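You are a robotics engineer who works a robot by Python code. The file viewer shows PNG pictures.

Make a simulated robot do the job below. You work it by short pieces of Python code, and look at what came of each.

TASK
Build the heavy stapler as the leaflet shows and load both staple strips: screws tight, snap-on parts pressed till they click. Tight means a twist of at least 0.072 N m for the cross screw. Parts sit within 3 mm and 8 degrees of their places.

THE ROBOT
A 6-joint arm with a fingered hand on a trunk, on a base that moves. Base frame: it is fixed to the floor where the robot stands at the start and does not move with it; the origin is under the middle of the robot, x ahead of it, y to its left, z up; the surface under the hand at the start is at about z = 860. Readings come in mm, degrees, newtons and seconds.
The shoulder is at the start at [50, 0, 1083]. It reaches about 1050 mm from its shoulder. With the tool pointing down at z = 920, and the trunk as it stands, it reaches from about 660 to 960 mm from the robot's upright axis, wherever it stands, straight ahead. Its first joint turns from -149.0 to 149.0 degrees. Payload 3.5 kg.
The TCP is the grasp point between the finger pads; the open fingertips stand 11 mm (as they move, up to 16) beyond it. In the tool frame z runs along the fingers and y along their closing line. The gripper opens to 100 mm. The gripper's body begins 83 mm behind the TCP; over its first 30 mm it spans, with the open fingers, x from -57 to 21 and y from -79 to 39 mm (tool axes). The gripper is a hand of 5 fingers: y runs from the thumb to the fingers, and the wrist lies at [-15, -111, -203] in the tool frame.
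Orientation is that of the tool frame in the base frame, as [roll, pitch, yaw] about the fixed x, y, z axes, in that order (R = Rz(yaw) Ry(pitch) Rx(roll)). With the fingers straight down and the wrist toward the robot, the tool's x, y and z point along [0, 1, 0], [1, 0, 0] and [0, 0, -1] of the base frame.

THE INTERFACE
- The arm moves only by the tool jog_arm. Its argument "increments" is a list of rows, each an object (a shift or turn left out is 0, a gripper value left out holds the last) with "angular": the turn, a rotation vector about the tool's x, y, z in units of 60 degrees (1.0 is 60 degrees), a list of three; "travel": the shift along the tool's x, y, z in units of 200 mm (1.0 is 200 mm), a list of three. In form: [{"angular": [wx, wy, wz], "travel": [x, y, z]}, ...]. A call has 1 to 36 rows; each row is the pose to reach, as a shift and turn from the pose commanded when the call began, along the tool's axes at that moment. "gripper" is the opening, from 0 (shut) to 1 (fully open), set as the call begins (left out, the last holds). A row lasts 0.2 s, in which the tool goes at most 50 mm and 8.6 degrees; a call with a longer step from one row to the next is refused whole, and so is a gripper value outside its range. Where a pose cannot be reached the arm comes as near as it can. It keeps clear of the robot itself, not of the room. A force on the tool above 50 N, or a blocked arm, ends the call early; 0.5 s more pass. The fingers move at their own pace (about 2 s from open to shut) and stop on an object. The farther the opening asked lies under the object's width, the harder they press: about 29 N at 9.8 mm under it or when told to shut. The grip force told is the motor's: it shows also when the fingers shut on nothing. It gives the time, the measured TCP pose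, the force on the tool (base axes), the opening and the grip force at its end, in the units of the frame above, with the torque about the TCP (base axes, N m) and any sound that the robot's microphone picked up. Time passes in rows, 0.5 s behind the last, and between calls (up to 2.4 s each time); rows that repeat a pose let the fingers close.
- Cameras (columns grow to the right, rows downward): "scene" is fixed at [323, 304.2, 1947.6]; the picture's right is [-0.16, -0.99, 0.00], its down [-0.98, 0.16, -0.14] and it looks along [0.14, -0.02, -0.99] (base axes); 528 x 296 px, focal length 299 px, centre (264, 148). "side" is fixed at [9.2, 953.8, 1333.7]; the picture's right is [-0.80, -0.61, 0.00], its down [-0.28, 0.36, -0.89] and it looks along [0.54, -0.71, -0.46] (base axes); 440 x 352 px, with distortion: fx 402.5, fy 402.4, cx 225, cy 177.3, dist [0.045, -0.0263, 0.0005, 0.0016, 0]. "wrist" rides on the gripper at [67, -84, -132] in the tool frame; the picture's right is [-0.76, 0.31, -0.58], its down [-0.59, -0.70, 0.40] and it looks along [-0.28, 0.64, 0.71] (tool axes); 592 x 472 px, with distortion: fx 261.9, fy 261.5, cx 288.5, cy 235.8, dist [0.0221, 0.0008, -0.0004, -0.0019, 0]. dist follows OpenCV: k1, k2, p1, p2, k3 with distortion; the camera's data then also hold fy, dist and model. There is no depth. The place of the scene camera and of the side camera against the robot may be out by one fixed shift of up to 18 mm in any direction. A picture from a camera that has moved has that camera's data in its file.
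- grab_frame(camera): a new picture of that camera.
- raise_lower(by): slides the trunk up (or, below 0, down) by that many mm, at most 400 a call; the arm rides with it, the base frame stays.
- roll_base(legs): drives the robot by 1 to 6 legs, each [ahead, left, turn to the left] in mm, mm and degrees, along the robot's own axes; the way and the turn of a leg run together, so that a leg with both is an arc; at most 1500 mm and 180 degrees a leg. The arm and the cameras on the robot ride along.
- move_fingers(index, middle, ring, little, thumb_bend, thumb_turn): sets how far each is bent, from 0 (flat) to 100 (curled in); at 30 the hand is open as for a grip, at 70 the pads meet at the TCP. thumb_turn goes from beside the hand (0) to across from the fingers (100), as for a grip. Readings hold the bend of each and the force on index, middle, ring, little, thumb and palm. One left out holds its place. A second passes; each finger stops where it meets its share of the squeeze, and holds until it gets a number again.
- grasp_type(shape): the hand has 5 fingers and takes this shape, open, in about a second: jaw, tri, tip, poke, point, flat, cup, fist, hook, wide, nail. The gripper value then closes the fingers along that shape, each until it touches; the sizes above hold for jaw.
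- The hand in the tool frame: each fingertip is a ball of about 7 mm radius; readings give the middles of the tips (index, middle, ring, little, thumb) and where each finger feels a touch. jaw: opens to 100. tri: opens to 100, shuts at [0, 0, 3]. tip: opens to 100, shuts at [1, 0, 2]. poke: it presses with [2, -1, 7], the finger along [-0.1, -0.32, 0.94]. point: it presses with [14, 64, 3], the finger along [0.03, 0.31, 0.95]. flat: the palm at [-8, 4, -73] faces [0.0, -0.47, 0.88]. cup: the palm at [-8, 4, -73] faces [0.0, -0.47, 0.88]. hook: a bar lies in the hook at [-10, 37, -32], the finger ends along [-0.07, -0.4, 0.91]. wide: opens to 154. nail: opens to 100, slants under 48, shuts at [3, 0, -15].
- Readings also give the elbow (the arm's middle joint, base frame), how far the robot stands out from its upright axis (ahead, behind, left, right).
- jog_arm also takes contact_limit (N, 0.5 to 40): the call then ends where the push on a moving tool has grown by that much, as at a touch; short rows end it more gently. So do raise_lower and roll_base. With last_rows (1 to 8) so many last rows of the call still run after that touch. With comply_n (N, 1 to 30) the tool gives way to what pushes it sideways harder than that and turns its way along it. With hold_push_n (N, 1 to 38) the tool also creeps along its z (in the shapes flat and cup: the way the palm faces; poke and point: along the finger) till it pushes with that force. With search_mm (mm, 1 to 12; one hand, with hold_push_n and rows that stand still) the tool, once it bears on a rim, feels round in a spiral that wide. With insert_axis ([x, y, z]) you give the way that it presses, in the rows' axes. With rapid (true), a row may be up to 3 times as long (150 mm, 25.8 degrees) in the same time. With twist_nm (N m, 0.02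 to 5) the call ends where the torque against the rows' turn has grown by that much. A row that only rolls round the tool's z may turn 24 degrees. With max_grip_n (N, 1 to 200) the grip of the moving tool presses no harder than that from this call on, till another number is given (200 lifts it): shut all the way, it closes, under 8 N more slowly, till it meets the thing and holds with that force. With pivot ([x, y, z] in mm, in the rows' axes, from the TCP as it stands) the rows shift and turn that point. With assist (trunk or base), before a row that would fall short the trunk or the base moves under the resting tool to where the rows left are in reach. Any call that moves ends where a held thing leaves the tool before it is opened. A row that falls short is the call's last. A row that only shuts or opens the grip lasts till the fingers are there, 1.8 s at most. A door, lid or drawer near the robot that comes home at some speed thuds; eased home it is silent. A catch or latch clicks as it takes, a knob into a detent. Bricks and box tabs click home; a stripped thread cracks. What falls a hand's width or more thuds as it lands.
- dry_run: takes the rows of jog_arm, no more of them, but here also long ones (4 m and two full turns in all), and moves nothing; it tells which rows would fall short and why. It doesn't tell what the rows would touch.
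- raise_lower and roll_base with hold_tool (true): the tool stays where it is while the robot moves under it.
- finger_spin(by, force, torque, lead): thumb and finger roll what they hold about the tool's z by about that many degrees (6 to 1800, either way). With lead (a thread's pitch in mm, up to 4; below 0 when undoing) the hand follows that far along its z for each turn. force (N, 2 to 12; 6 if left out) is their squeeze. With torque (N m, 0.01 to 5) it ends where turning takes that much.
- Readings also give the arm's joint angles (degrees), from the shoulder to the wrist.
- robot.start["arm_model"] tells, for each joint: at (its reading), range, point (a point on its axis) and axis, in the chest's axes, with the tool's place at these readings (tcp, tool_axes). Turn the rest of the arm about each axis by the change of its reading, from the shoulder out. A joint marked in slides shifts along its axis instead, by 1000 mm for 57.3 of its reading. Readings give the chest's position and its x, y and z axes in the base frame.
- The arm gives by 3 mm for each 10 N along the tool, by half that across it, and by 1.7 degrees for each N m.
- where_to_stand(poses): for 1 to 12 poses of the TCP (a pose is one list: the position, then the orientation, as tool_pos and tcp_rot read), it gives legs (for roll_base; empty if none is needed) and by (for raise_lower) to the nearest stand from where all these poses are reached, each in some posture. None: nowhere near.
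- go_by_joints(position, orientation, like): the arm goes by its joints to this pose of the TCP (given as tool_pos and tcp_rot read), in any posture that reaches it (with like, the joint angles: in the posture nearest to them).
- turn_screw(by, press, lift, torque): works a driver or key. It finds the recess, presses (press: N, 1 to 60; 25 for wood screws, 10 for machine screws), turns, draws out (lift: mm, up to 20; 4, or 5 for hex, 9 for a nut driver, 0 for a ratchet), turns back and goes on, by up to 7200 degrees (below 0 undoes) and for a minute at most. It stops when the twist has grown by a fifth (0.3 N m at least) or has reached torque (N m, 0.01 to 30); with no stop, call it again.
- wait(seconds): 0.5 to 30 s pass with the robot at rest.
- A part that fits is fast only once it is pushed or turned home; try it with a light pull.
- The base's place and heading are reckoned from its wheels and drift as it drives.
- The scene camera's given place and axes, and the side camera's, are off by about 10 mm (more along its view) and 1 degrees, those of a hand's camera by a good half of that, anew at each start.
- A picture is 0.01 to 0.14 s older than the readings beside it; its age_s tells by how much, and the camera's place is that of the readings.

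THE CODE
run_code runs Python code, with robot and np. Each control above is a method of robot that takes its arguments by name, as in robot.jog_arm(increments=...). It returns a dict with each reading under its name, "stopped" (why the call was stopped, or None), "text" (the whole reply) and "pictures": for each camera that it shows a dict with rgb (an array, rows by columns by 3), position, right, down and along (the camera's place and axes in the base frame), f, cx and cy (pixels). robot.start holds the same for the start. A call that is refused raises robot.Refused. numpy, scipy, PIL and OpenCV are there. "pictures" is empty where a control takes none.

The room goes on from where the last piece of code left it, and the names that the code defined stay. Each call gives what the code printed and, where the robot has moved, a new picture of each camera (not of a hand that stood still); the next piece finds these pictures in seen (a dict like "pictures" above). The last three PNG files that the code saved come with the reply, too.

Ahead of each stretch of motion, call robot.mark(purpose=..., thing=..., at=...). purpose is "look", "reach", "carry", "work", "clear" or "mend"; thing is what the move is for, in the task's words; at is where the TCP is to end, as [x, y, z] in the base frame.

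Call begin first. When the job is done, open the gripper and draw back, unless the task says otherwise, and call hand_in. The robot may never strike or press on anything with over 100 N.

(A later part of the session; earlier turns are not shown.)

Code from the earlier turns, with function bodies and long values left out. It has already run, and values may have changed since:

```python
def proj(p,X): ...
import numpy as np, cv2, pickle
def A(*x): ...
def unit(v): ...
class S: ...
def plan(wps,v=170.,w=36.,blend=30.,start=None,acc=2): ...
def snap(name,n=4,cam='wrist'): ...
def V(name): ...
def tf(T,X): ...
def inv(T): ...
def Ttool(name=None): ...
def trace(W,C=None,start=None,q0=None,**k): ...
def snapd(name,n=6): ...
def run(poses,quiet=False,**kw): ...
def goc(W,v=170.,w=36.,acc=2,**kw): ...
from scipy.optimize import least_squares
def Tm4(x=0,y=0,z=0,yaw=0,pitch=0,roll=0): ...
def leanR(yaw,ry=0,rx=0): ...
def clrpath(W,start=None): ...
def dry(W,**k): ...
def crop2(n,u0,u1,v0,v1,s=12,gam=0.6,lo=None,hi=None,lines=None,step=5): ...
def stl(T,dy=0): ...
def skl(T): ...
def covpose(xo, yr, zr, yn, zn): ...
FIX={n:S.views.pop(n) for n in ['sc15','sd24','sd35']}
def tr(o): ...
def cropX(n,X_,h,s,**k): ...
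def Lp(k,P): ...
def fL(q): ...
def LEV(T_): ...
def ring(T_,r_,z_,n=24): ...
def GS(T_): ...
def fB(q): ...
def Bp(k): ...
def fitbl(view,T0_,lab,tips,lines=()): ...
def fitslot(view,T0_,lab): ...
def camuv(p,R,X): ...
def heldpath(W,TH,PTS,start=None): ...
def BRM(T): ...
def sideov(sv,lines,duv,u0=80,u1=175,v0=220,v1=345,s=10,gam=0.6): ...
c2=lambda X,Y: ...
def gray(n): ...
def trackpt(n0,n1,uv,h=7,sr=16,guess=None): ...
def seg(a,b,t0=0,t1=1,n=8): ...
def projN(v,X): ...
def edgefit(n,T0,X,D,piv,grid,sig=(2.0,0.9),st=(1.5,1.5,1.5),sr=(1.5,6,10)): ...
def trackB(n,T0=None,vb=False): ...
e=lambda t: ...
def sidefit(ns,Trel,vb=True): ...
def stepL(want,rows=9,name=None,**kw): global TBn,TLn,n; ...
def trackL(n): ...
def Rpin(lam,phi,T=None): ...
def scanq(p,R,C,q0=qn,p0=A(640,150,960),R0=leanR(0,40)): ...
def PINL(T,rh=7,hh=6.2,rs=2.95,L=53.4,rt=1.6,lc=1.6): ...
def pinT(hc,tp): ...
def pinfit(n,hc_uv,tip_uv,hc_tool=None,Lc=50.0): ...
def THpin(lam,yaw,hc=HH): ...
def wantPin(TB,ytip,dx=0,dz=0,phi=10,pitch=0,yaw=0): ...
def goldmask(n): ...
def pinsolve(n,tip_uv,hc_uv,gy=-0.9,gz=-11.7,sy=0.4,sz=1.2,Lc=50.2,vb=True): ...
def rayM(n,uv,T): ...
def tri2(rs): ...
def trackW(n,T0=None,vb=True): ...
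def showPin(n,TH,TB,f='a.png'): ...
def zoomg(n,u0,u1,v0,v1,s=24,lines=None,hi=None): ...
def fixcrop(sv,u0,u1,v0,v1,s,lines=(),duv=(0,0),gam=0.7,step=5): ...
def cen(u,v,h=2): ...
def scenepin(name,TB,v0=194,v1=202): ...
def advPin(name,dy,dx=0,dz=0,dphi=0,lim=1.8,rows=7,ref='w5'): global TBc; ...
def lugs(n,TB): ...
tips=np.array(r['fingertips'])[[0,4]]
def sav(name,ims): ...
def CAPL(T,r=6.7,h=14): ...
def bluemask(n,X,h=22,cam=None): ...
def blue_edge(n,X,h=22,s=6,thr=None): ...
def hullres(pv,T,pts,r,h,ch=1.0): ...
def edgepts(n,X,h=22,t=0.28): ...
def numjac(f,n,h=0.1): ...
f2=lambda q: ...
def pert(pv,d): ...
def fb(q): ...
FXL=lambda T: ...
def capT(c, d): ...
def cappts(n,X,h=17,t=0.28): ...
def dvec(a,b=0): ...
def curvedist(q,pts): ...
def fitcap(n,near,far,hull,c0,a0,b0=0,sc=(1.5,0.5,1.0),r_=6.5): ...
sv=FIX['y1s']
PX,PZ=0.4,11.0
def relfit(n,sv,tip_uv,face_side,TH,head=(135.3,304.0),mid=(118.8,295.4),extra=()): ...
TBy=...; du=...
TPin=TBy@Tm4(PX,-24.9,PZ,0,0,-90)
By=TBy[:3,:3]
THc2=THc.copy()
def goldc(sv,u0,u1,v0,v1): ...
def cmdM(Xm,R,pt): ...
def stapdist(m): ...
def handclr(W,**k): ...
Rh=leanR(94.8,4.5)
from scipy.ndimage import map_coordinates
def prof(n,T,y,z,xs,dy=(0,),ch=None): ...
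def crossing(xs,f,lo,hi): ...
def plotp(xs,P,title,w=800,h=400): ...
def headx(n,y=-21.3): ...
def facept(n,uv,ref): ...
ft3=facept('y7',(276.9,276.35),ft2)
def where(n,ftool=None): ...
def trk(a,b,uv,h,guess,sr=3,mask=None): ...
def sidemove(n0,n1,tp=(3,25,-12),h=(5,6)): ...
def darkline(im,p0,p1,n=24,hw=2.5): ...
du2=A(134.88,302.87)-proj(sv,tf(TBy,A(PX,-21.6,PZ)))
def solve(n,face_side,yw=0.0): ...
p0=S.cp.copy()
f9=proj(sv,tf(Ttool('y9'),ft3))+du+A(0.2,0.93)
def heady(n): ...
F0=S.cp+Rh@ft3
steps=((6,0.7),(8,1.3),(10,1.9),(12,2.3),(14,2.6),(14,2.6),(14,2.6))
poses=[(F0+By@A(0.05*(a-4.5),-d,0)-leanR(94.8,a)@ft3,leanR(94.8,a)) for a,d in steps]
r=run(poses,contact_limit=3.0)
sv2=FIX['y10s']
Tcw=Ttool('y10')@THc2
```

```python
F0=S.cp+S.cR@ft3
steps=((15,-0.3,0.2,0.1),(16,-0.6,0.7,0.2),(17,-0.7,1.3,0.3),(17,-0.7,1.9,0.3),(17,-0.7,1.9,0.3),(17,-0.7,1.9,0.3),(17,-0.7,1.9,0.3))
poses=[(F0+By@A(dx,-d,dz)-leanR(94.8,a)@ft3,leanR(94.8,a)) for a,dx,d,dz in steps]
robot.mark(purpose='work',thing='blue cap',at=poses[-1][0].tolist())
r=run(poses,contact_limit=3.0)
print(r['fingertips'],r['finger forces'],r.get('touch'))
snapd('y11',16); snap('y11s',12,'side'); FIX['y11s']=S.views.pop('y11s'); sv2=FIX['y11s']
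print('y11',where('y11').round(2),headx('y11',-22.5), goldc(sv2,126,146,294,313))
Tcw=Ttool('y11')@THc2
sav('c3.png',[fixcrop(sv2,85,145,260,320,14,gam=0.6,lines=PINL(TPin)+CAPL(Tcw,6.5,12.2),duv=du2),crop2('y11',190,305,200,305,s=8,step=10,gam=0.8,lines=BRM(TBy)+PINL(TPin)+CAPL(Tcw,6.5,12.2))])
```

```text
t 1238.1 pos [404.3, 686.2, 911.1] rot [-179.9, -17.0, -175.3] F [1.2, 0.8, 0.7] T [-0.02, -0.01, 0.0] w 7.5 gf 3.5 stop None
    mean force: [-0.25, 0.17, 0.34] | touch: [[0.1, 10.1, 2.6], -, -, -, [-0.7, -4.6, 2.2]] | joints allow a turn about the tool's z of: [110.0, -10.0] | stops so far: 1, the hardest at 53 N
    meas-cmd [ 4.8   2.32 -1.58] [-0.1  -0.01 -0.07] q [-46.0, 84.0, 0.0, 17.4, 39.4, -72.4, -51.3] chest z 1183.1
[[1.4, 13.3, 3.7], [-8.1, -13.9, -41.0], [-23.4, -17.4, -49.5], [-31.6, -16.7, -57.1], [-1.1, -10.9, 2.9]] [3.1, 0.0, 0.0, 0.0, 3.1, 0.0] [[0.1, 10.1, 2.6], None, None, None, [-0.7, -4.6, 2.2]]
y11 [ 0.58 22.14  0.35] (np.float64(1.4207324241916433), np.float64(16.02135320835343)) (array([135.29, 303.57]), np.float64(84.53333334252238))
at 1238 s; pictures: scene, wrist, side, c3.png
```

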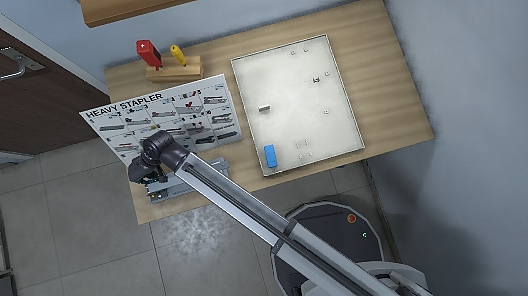

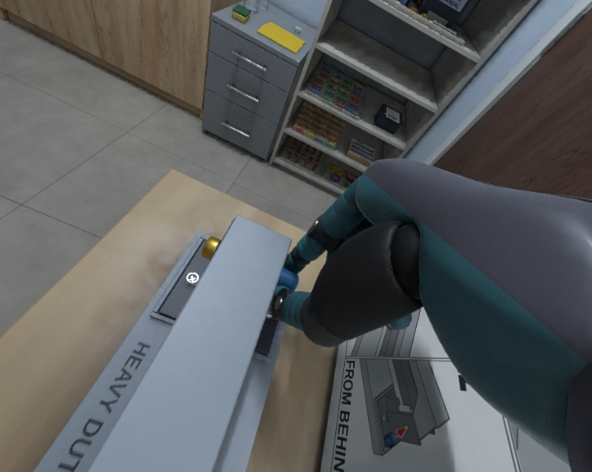

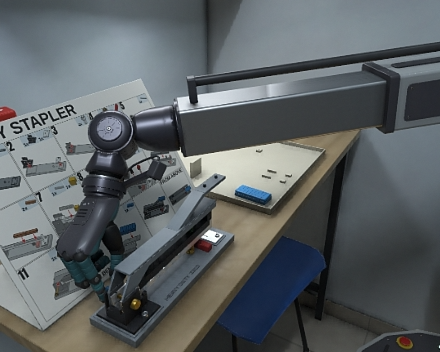

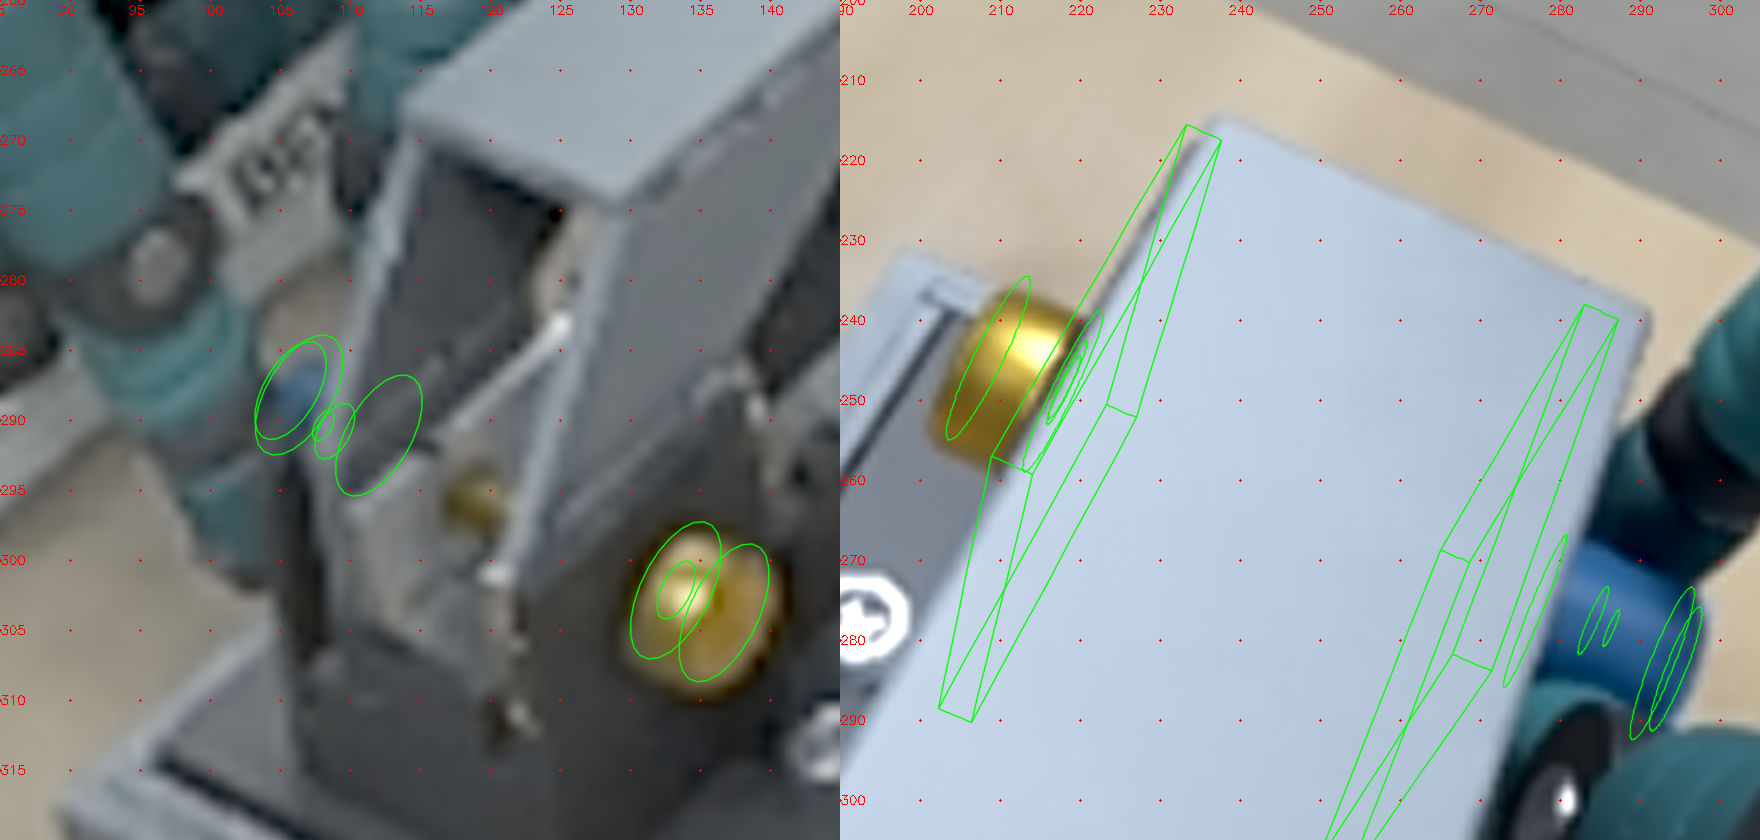

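```python
def edge_along(n,T,pts_fn,ts,ch,sg):
    pv=V(n); im=S.views[n]['f32'].astype(float); f=ch(im); out=0
    for P in pts_fn:
        uv=proj(pv,tf(T,np.array([P(t) for t in ts]))); out=out+map_coordinates(f,[uv[:,1],uv[:,0]],order=3)
    g=np.clip(sg*np.gradient(out),0,None); w=np.clip(g-0.4*g.max(),0,None); return (w*ts).sum()/w.sum()
Bch=lambda im:im[...,2]; Rch=lambda im:im[...,0]
res={}
for n in ('y7','y10','y11'):
    hx=headx(n,-22.3)[0]
    yh=edge_along(n,TBy,[lambda t,d=d:(hx+d,t,PZ) for d in (3,4,5)],np.arange(-29.5,-23,0.1),Bch,-1)
    ze=edge_along(n,Ttool(n)@THc2,[lambda t,d=d:(0,d,t) for d in (-2,0,2)],np.arange(10,15.5,0.1),Rch,1)
    res[n]=(yh,ze,tf(inv(TBy)@Ttool(n),ft3)[1]); print(n,'head outer',round(yh,2),'cap end',round(ze,2),'face y',round(res[n][2],2),'cam y',tf(inv(TBy),V(n)['position'])[1].round(1))
yt=edge_along('y7',TBy,[lambda t,d=d:(1.55+d,t,PZ) for d in (-0.5,0.5)],np.arange(27.3,31,0.1),lambda im:im[...,0]-im[...,2],-1); print('tip y7',yt)
for n in ('y10','y11'):
    print(n,'engaged',round((res[n][0]+yt-0.3-res['y7'][0])-(res[n][2]+res[n][1]-res['y7'][1]),2))
```

```text
y7 head outer -25.76 cap end 15.23 face y 52.39 cam y 1.4
y10 head outer -26.35 cap end 13.61 face y 23.95 cam y -3.1
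y11 head outer -27.06 cap end 13.81 face y 22.14 cam y 1.8
tip y7 28.748528662642126
y10 engaged 5.53
y11 engaged 6.43
at 1238 s; pictures: none, as the robot has not moved
```

```python
robot.mark(purpose='clear',thing='blue cap',at=S.cp.tolist())
r=run([(S.cp.copy(),S.cR.copy())]*2,gripper=0.3)
print(r['fingertips'],r['finger forces'],r.get('touch'),r.get('sound'))
snapd('y12',8); snap('y12s',8,'side'); FIX['y12s']=S.views.pop('y12s'); sv2=FIX['y12s']
print(goldc(sv2,126,146,294,313))
Tcw=Ttool('y12')@THc2
sav('c3.png',[fixcrop(sv2,85,145,260,320,14,gam=0.6,lines=CAPL(Tcw,6.5,12.2),duv=du2),crop2('y12',255,315,245,315,s=12,step=10,gam=0.8,lines=CAPL(Tcw,6.5,12.2))])
```

```text
t 1240.1 pos [404.3, 686.3, 911.0] rot [-179.9, -17.0, -175.3] F [-1.3, -0.8, -0.8] T [0.01, -0.03, 0.03] w 28.5 gf 0.1 stop None
    mean force: [0.16, -0.21, 0.22] | joints allow a turn about the tool's z of: [110.0, -10.0] | stops so far: 1, the hardest at 53 N
    meas-cmd [ 4.8   2.42 -1.68] [-0.1  -0.01 -0.07] q [-46.0, 84.0, 0.0, 17.4, 39.3, -72.4, -51.3] chest z 1183.1
[[0.2, 21.8, 4.4], [-9.1, -11.8, -32.4], [-23.1, -15.6, -40.2], [-32.9, -16.1, -48.9], [-0.3, -22.8, 2.7]] [0.0, 0.0, 0.1, 0.0, 0.0, 0.0] None None
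(array([135.25, 303.57]), np.float64(84.79583333333333))
at 1240 s; pictures: scene, wrist, side, c3.png
```

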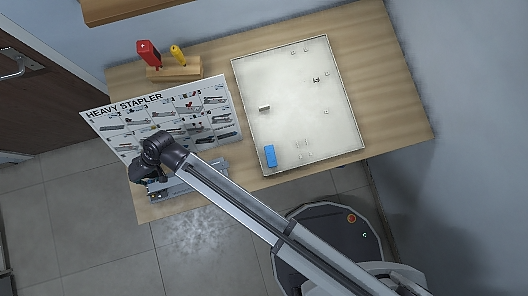

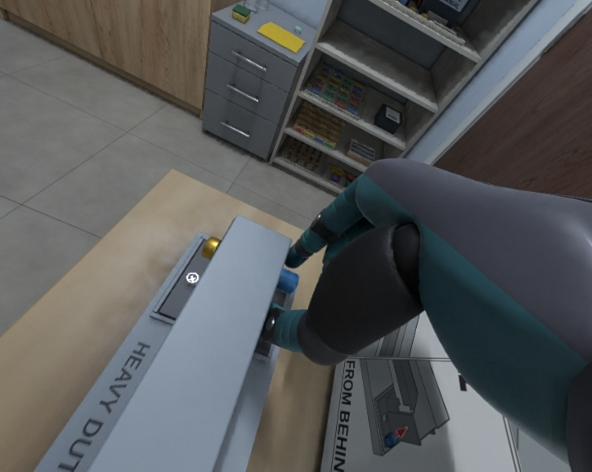

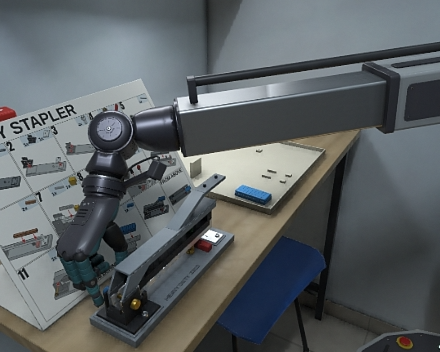

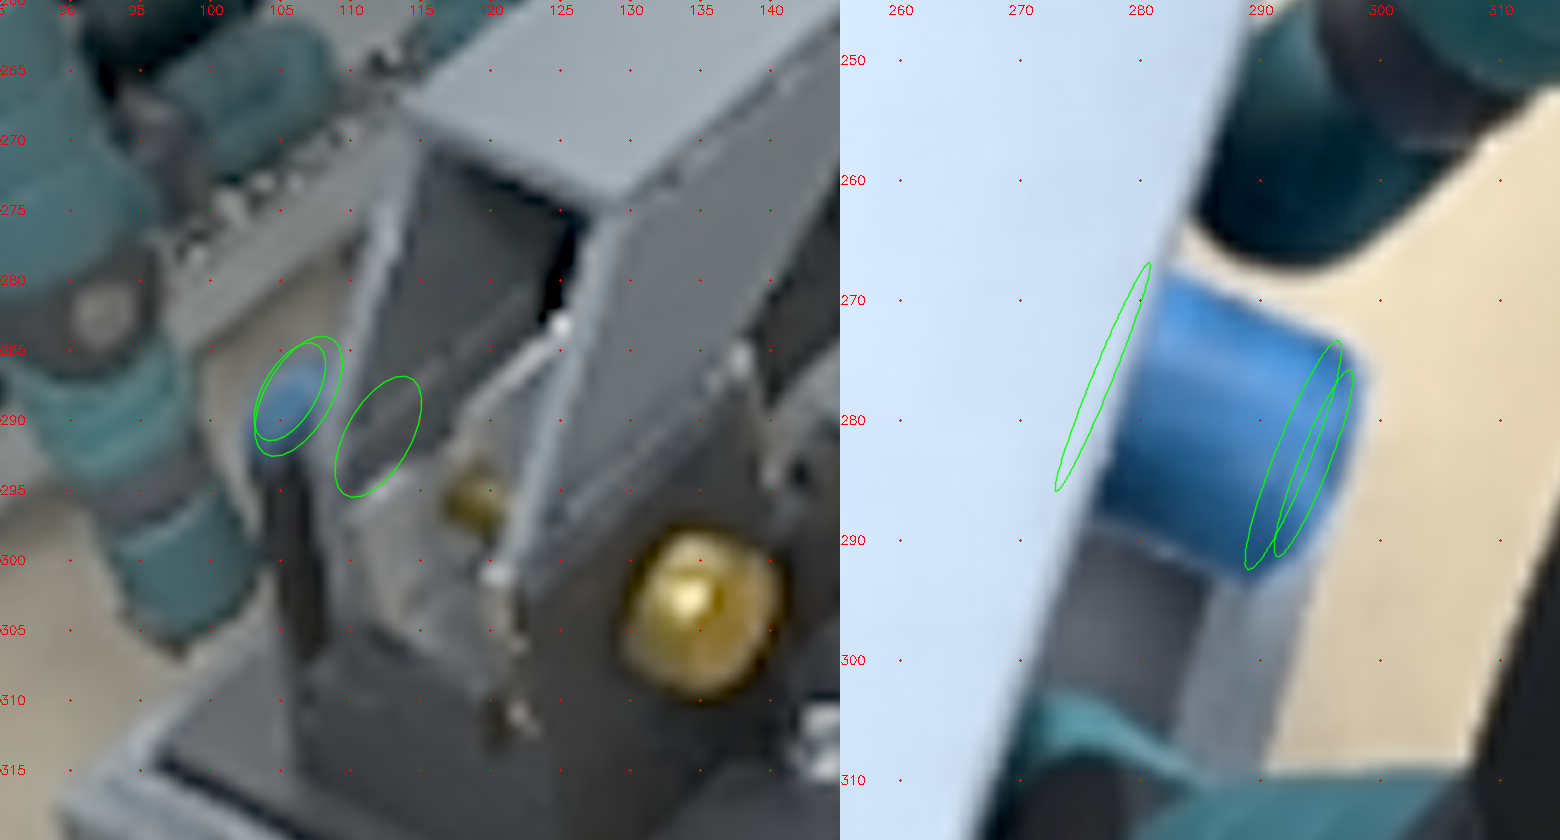

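```python
offc=A(3.5,3,-1.5)
p0=S.cp.copy(); R0=S.cR.copy()
Rsq=leanR(7.7,0)
st_=(p0+By@A(0,3,14),R0)
Wu=[(cmdM((0,33,55),leanR(90,14),(0,0,0)),leanR(90,14)),(cmdM((-2,22,95),leanR(62,8),(0,0,0)),leanR(62,8)),(cmdM((-2,8,100),leanR(28,2),(0,0,0)),leanR(28,2))]
Wd=[(cmdM((0,4,70),Rsq,(0,0,0)),Rsq),(cmdM((0.4,4,16),Rsq,(0,0,0)),Rsq)]
print(dry([st_]+Wu+Wd,v=120,w=38)[:40]); print(clrpath([st_]+Wu+Wd)); Q=trace([st_]+Wu+Wd,v=120,w=38)
robot.mark(purpose='reach',thing='blue cap and pin head',at=Wd[-1][0].tolist())
r=run([(p0+By@A(0,1.5,4),R0),st_]+plan(Wu,v=120,w=38,start=st_),max_grip_n=200)
r=robot.move_fingers(index=35,middle=24,ring=24,little=24,thumb_bend=36); S.last=r
print(r['text'][:900])
snapd('z1',6)
```

```text
every row is in reach
fingertips at the 
{'dmin': np.int64(686), 'dmax': np.int64(778), 'wrist': np.int64(119), 'cam': np.int64(175), 'hand': np.int64(39), 'icam': 0, 'n': 17}
n 17 min [-62.9  84.6   0.   11.6 -32.9 -72.6 -50.8] max [-46.   91.5   0.   17.   39.3 -54.2  64.2] end [-62.9  84.8   0.   13.3 -32.9 -65.6  64.2] bad []
t 1243.2 pos [383.7, 688.4, 997.3] rot [179.9, -2.0, 118.0] F [-0.6, -0.7, -0.7] T [-0.01, 0.02, -0.02] w 28.6 gf 0.2 stop None
    joints allow a turn about the tool's z of: [70.0, -110.0] | stops so far: 1, the hardest at 53 N
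    meas-cmd [ 3.53  1.71 -1.72] [ 0.05 -0.09 -0.  ] q [-59.4, 91.4, 0.0, 12.2, -19.8, -59.4, 37.5] chest z 1183.1
time_s: 1244.5
tool_pos: [383.5, 688.5, 997.2]
tcp_rot: [179.9, -1.8, 118.0]
ft_force: [0.8, 1.0, -0.1]
mean force: [0.04, 0.11, 0.01]
wrist_torque: [-0.01, -0.02, 0.02]
grip_width: 85.0
gripper_force: 0.1
shape: fingers
bend: [35.0, 63.0, 71.0, 78.0, 36.0, 100.0]
finger forces: [0.0, 0.0, 0.0, 0.0, 0.1, 0.0]
fingertips: [[5.7, 50.2, 2.2], [-11.1, 21.9, -3.3], [-25.8, 13.4, -10.2], [-36.6, 4.5, -24.3], [-4.7, -50.1, 2.8]]
joint angles: [-59.4, 91.4, 0.0, 12.2, -19.7, -59.4, 37.3]
elbow: [244.9, 528.2, 1196.4]
trunk travel left (down, up): [-678.0, 32.0]
robot x, y, heading: [-103.9, 16.6, 0.2]
stands out: [555.0, 322.0, 709.0, 310.0]
chest position: [-103.8, 22.1, 1183.1]
chest axes: [[1.0, 0.0029, 0.001], [-0.0029, 1.0, -0.002], [-0.0011, 0.002, 1.0]]
stops so far: 1, the hardest at 53 N
at 1244 s; pictures: scene, wrist, side
```

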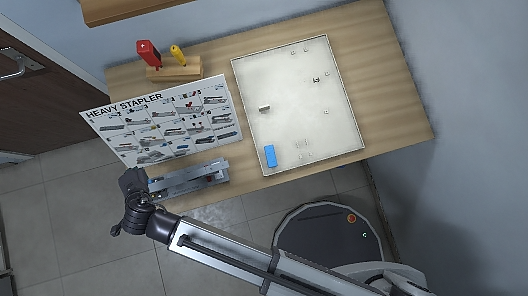

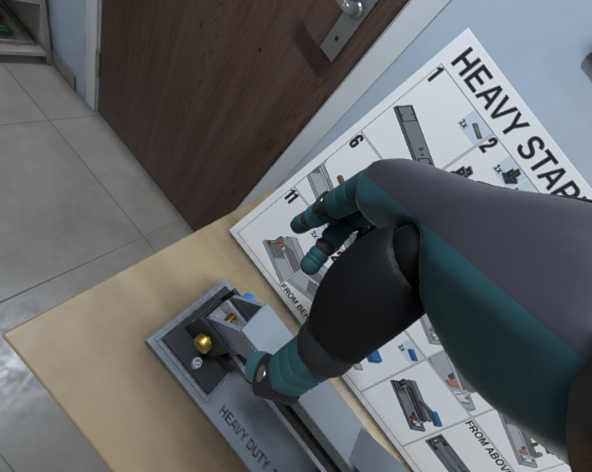

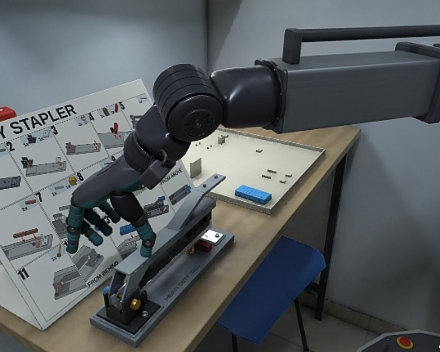

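```python
Rsq=leanR(1.3,0); mid=A(1.7,0,4.0)
robot.mark(purpose='reach',thing='blue cap and pin head',at=cmdM((0.8,4.5,11),Rsq,mid).tolist())
r=goc([(cmdM((0.8,4.5,80),Rsq,mid),Rsq)],v=100,w=36)
print(r['bend'],r['fingertips'])
assert max(r['bend'][1:4])<40
r=goc([(cmdM((0.8,4.5,16),Rsq,mid),Rsq)],v=70,w=36)
print(r['bend'],r['fingertips'])
snapd('z2',10); snap('z2s',10,'side'); FIX['z2s']=S.views.pop('z2s'); sv2=FIX['z2s']
tips=np.array(r['fingertips']); print(tf(inv(TBy)@Ttool('z2'),tips).round(1))
TCh=TBy@Tm4(PX,22.6,PZ,0,0,-90); TP1=TPin@Tm4(0,0,-1.3)
sav('c3.png',[fixcrop(sv2,65,165,245,345,9,gam=0.6,lines=PINL(TP1)+CAPL(TCh,6.5,12.2),duv=du2,step=10),crop2('z2',210,340,210,370,s=5.6,step=10,gam=0.8,lines=BRM(TBy)+PINL(TP1)+CAPL(TCh,6.5,12.2))])
```

```text
t 1246.2 pos [382.6, 684.3, 980.7] rot [179.7, -0.2, 91.4] F [-0.1, 0.3, 0.5] T [0.04, 0.0, -0.01] w 85.5 gf 0.1 stop None
    joints allow a turn about the tool's z of: [50.0, -140.0] | stops so far: 1, the hardest at 53 N
    meas-cmd [ 5.47  2.47 -2.31] [ 0.21 -0.3   0.1 ] q [-63.2, 90.1, 0.0, 13.9, -33.7, -73.4, 67.1] chest z 1183.1
[35.0, 24.0, 34.0, 43.0, 36.0, 100.0] [[5.7, 50.2, 2.2], [-10.7, 66.7, 1.3], [-28.5, 52.1, -0.2], [-42.7, 43.9, -18.9], [-4.2, -50.2, 2.6]]
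Traceback (most recent call last):
  File "code601", line 5, in <module>
    assert max(r['bend'][1:4])<40
           ^^^^^^^^^^^^^^^^^^^^^^
AssertionError
at 1246 s; pictures: scene, wrist, side
```

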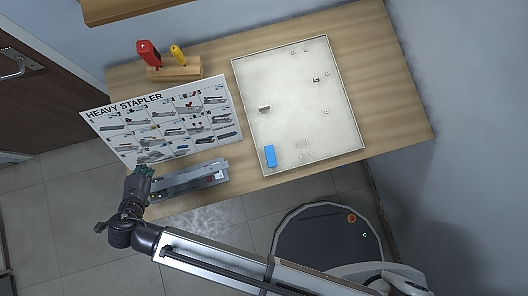

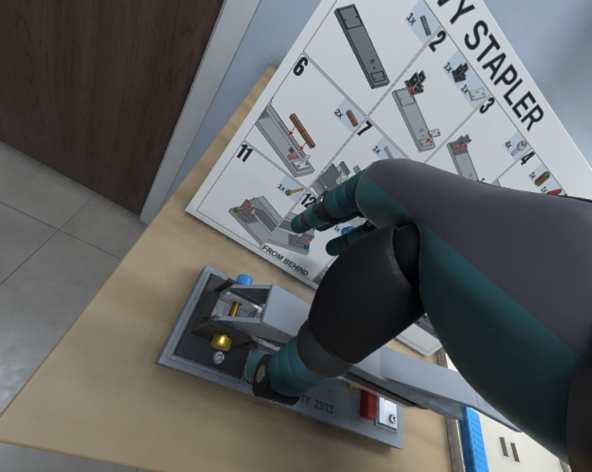

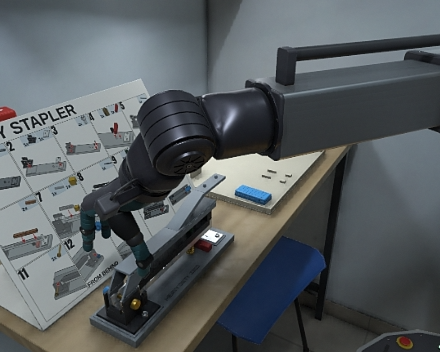

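```python
offc=A(5.0,2.5,-2.0)
r=goc([(cmdM((0.8,4.5,14),Rsq,mid),Rsq)],v=70,w=36)
print(r['bend'],r['fingertips'])
snapd('z2',10); snap('z2s',10,'side'); FIX['z2s']=S.views.pop('z2s'); sv2=FIX['z2s']
tips=np.array(r['fingertips']); print(tf(inv(TBy)@Ttool('z2'),tips).round(1))
TCh=TBy@Tm4(PX,22.6,PZ,0,0,-90); TP1=TPin@Tm4(0,0,-1.3)
def ball(X,r_,pv):
    d=unit(X-np.array(pv['position'])); a=unit(np.cross(d,A(0,0,1))); b=np.cross(d,a); return [X+r_*(a*np.cos(t)+b*np.sin(t)) for t in np.linspace(0,2*np.pi,25)]
TW=tf(Ttool('z2'),tips)
sav('c3.png',[fixcrop(sv2,65,165,245,345,9,gam=0.6,lines=PINL(TP1)+CAPL(TCh,6.5,12.2)+[ball(TW[i],7,sv) for i in (0,4)],duv=du2,step=10),crop2('z2',210,340,210,370,s=5.6,step=10,gam=0.8,lines=BRM(TBy)+PINL(TP1)+CAPL(TCh,6.5,12.2)+[ball(TW[i],7,V('z2')) for i in (0,4)])])
```

```text
t 1248.0 pos [380.5, 686.0, 915.5] rot [179.7, -0.2, 91.4] F [0.6, 1.3, 0.3] T [-0.01, 0.01, 0.01] w 85.9 gf 0.1 stop None
    joints allow a turn about the tool's z of: [40.0, -140.0] | stops so far: 1, the hardest at 53 N
    meas-cmd [ 4.85  3.4  -2.01] [ 0.21 -0.3   0.1 ] q [-63.3, 84.9, 0.0, 14.0, -34.7, -69.1, 70.3] chest z 1183.1
[35.0, 24.0, 24.0, 24.0, 35.0, 100.0] [[5.7, 50.2, 2.2], [-10.7, 66.7, 1.3], [-28.3, 65.9, -3.4], [-45.3, 58.3, -22.9], [-4.2, -50.2, 2.6]]
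[[  1.6  56.   16. ]
 [ 19.7  70.6  17. ]
 [ 37.1  67.9  21.7]
 [ 53.2  58.4  41.2]
 [  0.4 -44.9  15.3]]
at 1248 s; pictures: scene, wrist, side, c3.png
```

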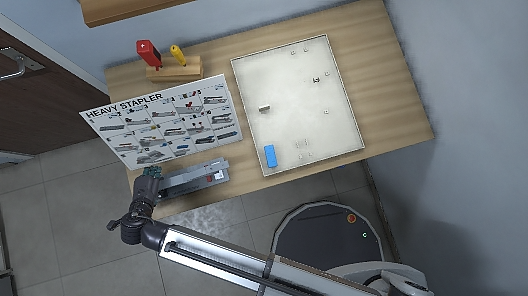

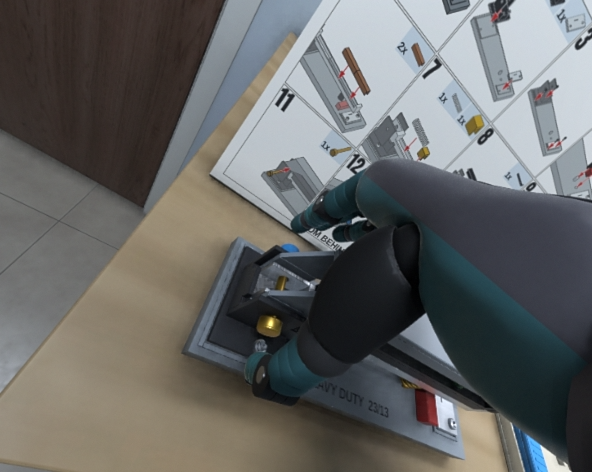

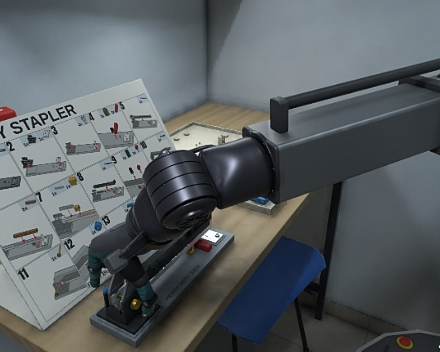

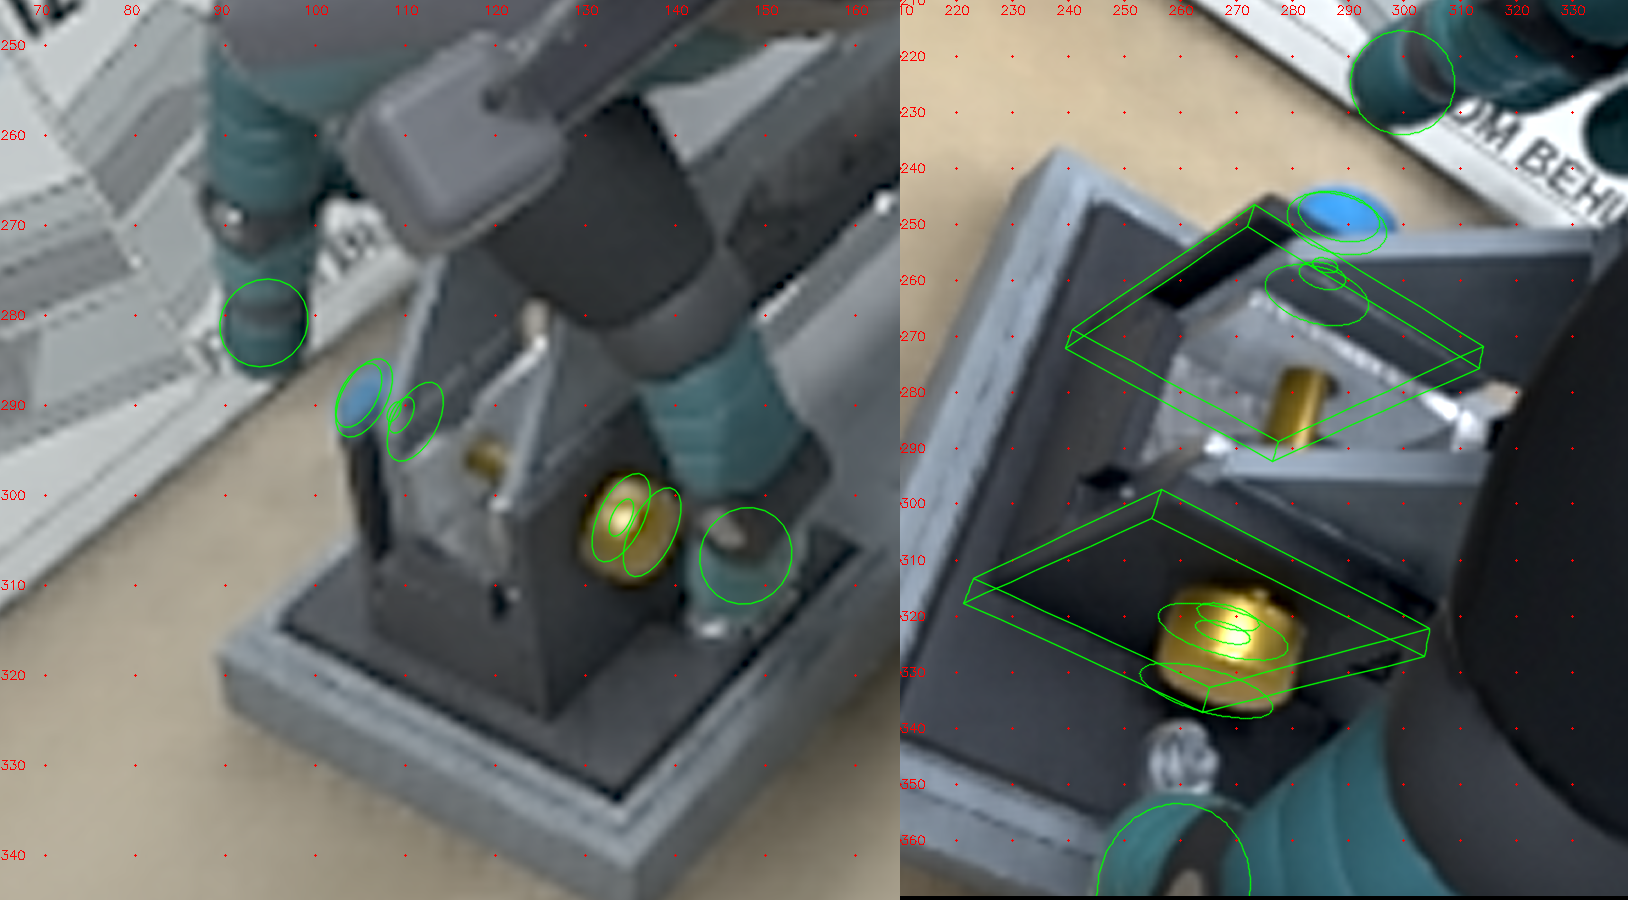

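```python
def f(d):
    r=[]
    for i,res_ in ((0,(-0.5,1.1)),(4,(-0.8,1.0))): r+=list((proj(sv,TW[i]+By@d)-proj(sv,TW[i])-np.array(res_))/0.5)
    for X,res_ in (((PX,33,PZ),(1.9,-0.8)),((-0.4,-23,PZ),(3.6,-2.0)),((-17.5,18.7,25.3),(2.8,-1.8))):
        Xw=tf(TBy,A(*X)); r+=list((proj(V('z2'),Xw-By@d)-proj(V('z2'),Xw)-np.array(res_))/0.6)
    return np.array(r)
s_=least_squares(f,np.zeros(3)); dl=s_.x; print(dl.round(2),s_.fun.round(1))
tm_=tf(inv(TBy)@Ttool('z2'),tips)+dl; print(tm_[[0,4]].round(1))
```

```text
[-1.49 -1.55 -0.36] [ 1.2  0.1  2.1  0.6  0.8 -0.1 -0.8  0.5  0.2  1.3]
[[  0.1  54.5  15.7]
 [ -1.  -46.4  14.9]]
at 1248 s; pictures: none, as the robot has not moved
```

```python
p0=S.cp.copy(); d_=By@A(2.1,1.0,-2.9)
r=run([(p0+d_*t,Rsq) for t in (0.5,1.0)])
r=robot.move_fingers(index=43,thumb_bend=43); S.last=r
print(r['bend'],r['fingertips'],r['finger forces'],r['tool_pos'])
snapd('z3',10); snap('z3s',10,'side'); FIX['z3s']=S.views.pop('z3s'); sv2=FIX['z3s']
tips=np.array(r['fingertips']); print((tf(inv(TBy)@Ttool('z3'),tips)+dl)[[0,4]].round(1))
TW=tf(Ttool('z3'),tips); TD=Tm4(*(-By@dl))
sav('c3.png',[fixcrop(sv2,80,165,260,330,11,gam=0.6,lines=CAPL(TCh,6.5,12.2)+[ball(TW[i]+By@dl,7,sv) for i in (0,4)],duv=du2,step=10),crop2('z3',230,330,215,370,s=5.6,step=10,gam=0.8,lines=PINL(TD@TP1)+CAPL(TD@TCh,6.5,12.2)+[ball(TW[i],7,V('z3')) for i in (0,4)])])
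```

```text
t 1248.7 pos [380.3, 683.4, 912.4] rot [179.7, -0.2, 91.4] F [0.0, -0.2, 0.3] T [0.0, 0.01, 0.0] w 85.9 gf 0.0 stop None
    joints allow a turn about the tool's z of: [40.0, -140.0] | stops so far: 1, the hardest at 53 N
    meas-cmd [ 3.38  2.73 -2.2 ] [ 0.21 -0.3   0.1 ] q [-63.2, 84.7, 0.0, 14.0, -34.7, -68.9, 70.3] chest z 1183.1
[43.0, 24.0, 24.0, 24.0, 39.0, 100.0] [[6.1, 40.9, 4.2], [-10.7, 66.7, 1.3], [-28.3, 65.9, -3.4], [-45.3, 58.3, -22.9], [-1.7, -41.0, 1.6]] [0.0, 0.0, 0.0, 0.0, 0.0, 0.0] [380.2, 683.5, 912.4]
[[  0.8  44.8  10.6]
 [ -0.4 -37.5  12.9]]
at 1250 s; pictures: scene, wrist, side, c3.png
```

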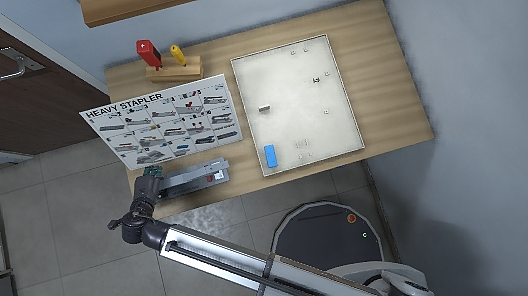

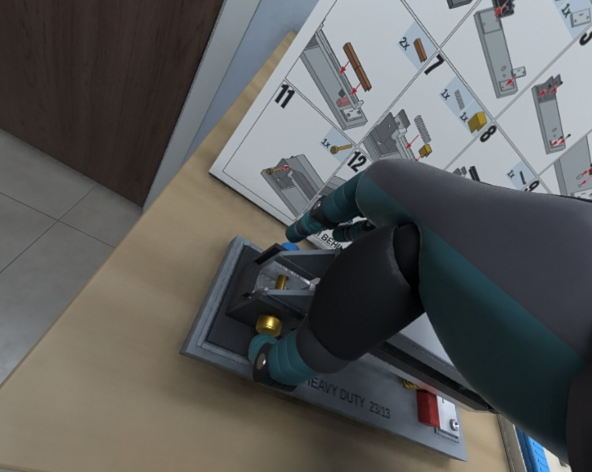

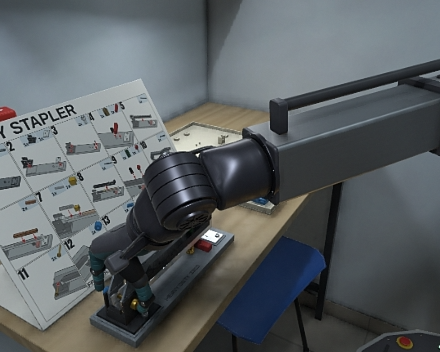

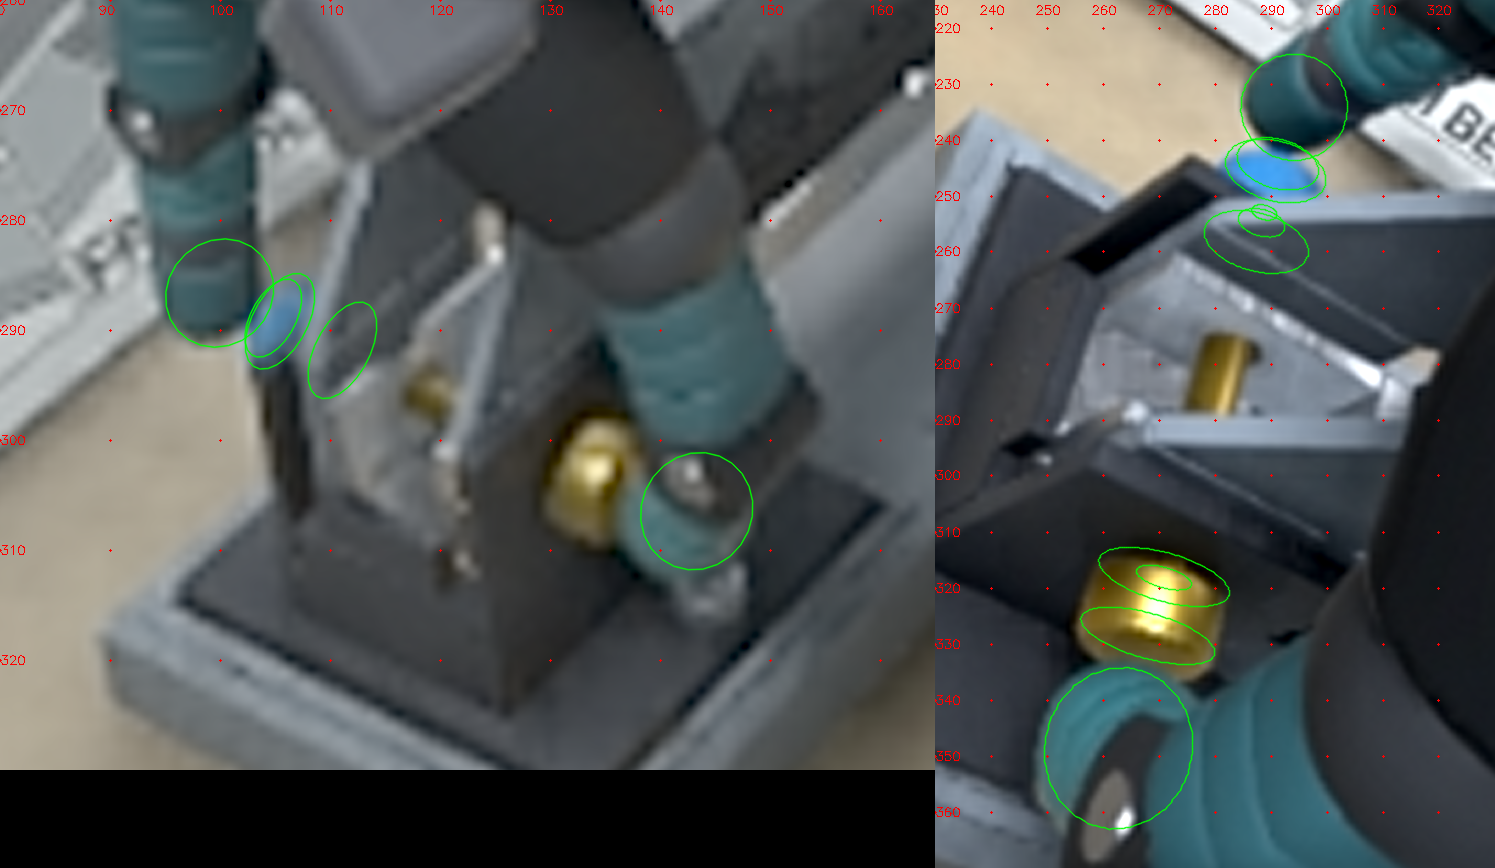

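```python
robot.mark(purpose='work',thing='blue cap',at=S.cp.tolist())
r=robot.move_fingers(index=62,thumb_bend=62); S.last=r
print(r['text'][:800])
snapd('z4',10); snap('z4s',10,'side'); FIX['z4s']=S.views.pop('z4s'); sv2=FIX['z4s']
tips=np.array(r['fingertips']); print((tf(inv(TBy)@Ttool('z4'),tips)+dl)[[0,4]].round(1))
sav('c3.png',[fixcrop(sv2,80,165,260,330,11,gam=0.6,lines=CAPL(TCh,6.5,12.2),duv=du2,step=10),crop2('z4',230,330,215,370,s=5.6,step=10,gam=0.8)])
```

```text
time_s: 1250.8
tool_pos: [378.5, 683.1, 915.2]
tcp_rot: [-179.9, -0.1, 91.6]
ft_force: [-5.9, -2.6, 6.8]
mean force: [-2.95, -0.96, 2.61]
wrist_torque: [-0.04, 0.28, 0.07]
grip_width: 52.5
gripper_force: 12.9
shape: fingers
bend: [48.0, 24.0, 24.0, 24.0, 32.0, 100.0]
finger forces: [10.2, 0.1, 0.0, 0.1, 15.9, 0.0]
fingertips: [[6.8, 32.7, 5.7], [-10.7, 66.7, 1.3], [-28.3, 65.9, -3.4], [-45.3, 58.3, -22.9], [-1.1, -33.8, 7.3]]
touch: [[7.3, 29.5, 3.1], -, -, -, [0.1, -28.7, 6.9]]
joint angles: [-63.2, 84.9, 0.0, 14.0, -34.3, -69.2, 69.9]
elbow: [228.2, 574.9, 1128.0]
trunk travel left (down, up): [-678.0, 32.0]
robot x, y, heading: [-104.0, 16.6, 0.2]
stands out: [559.0, 322.0, 745.0, 310.0]
chest position: [-104.3, 19.8, 1183.7]
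chest axes: [[1.0, 0.003, 0.0019], [-0.003, 1.0, -0.0014], [-
[[ -0.4  34.5  11.7]
 [  0.2 -32.5  10.3]]
at 1251 s; pictures: scene, wrist, side, c3.png
```

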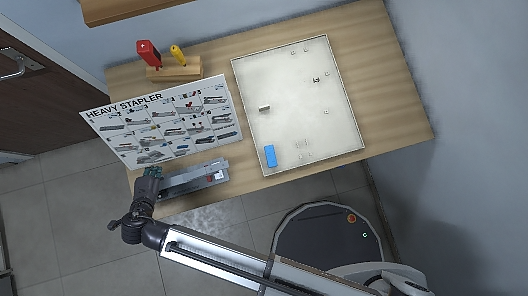

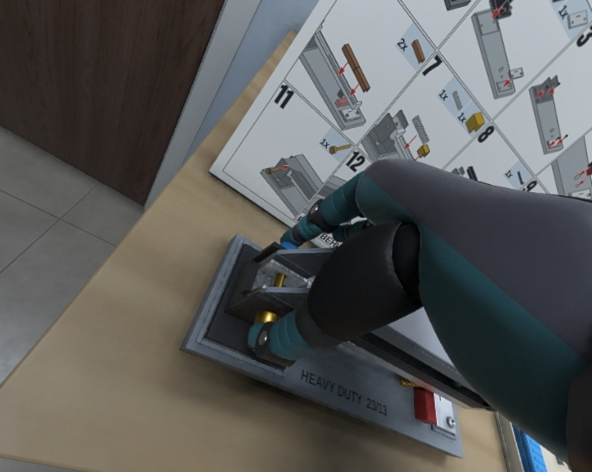

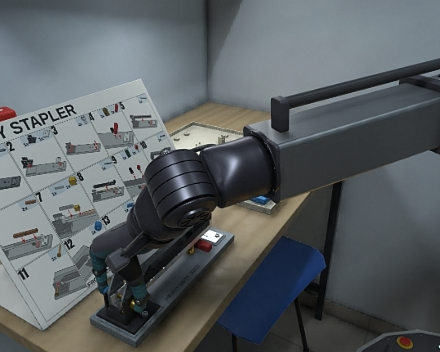

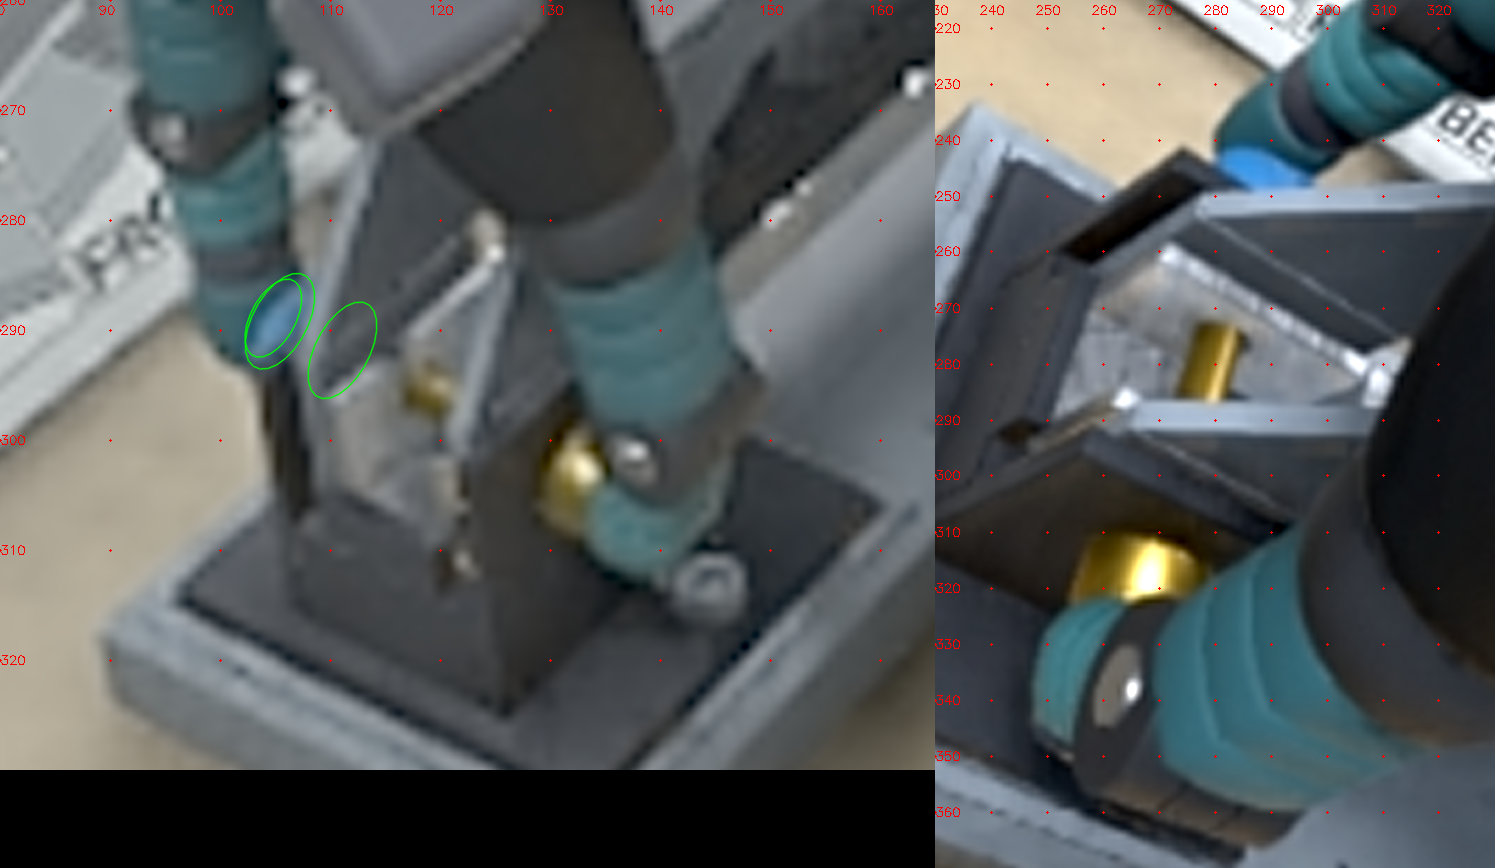

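```python
print(r['text'][800:]); print(r.get('sound'))
r=robot.wait(seconds=0.5); S.last=r
print(r['text'])
snapd('z5',6); snap('z5s',8,'side'); FIX['z5s']=S.views.pop('z5s'); sv2=FIX['z5s']
sav('c3.png',[fixcrop(sv2,80,165,260,330,11,gam=0.6,lines=CAPL(TCh,6.5,12.2),duv=du2,step=10),crop2('z5',230,330,215,370,s=5.6,step=10,gam=0.8)])
```

```text
0.0019, 0.0014, 1.0]]
heard: snap
stops so far: 1, the hardest at 53 N
None
time_s: 1251.3
tool_pos: [378.7, 683.1, 915.2]
tcp_rot: [-179.7, -0.1, 91.7]
ft_force: [-6.9, -2.8, 6.9]
mean force: [-5.95, -2.4, 6.49]
wrist_torque: [-0.04, 0.27, 0.04]
grip_width: 52.3
gripper_force: 12.0
shape: fingers
bend: [48.0, 24.0, 24.0, 24.0, 24.0, 100.0]
finger forces: [9.2, 0.0, 0.1, 0.0, 15.2, 0.0]
fingertips: [[6.8, 32.7, 5.7], [-10.7, 66.7, 1.3], [-28.3, 65.9, -3.4], [-45.3, 58.3, -22.9], [-1.1, -33.8, 7.3]]
touch: [[7.3, 26.9, 3.3], -, -, -, [0.4, -29.2, 6.9]]
joint angles: [-63.1, 84.9, 0.0, 14.0, -34.1, -69.2, 69.7]
elbow: [227.4, 574.8, 1130.6]
trunk travel left (down, up): [-678.0, 32.0]
robot x, y, heading: [-104.0, 16.6, 0.2]
stands out: [559.0, 322.0, 745.0, 310.0]
chest position: [-104.2, 19.8, 1183.6]
chest axes: [[1.0, 0.0029, 0.0019], [-0.0029, 1.0, -0.0014], [-0.0019, 0.0014, 1.0]]
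stops so far: 1, the hardest at 53 N
at 1251 s; pictures: scene, wrist, side, c3.png
```

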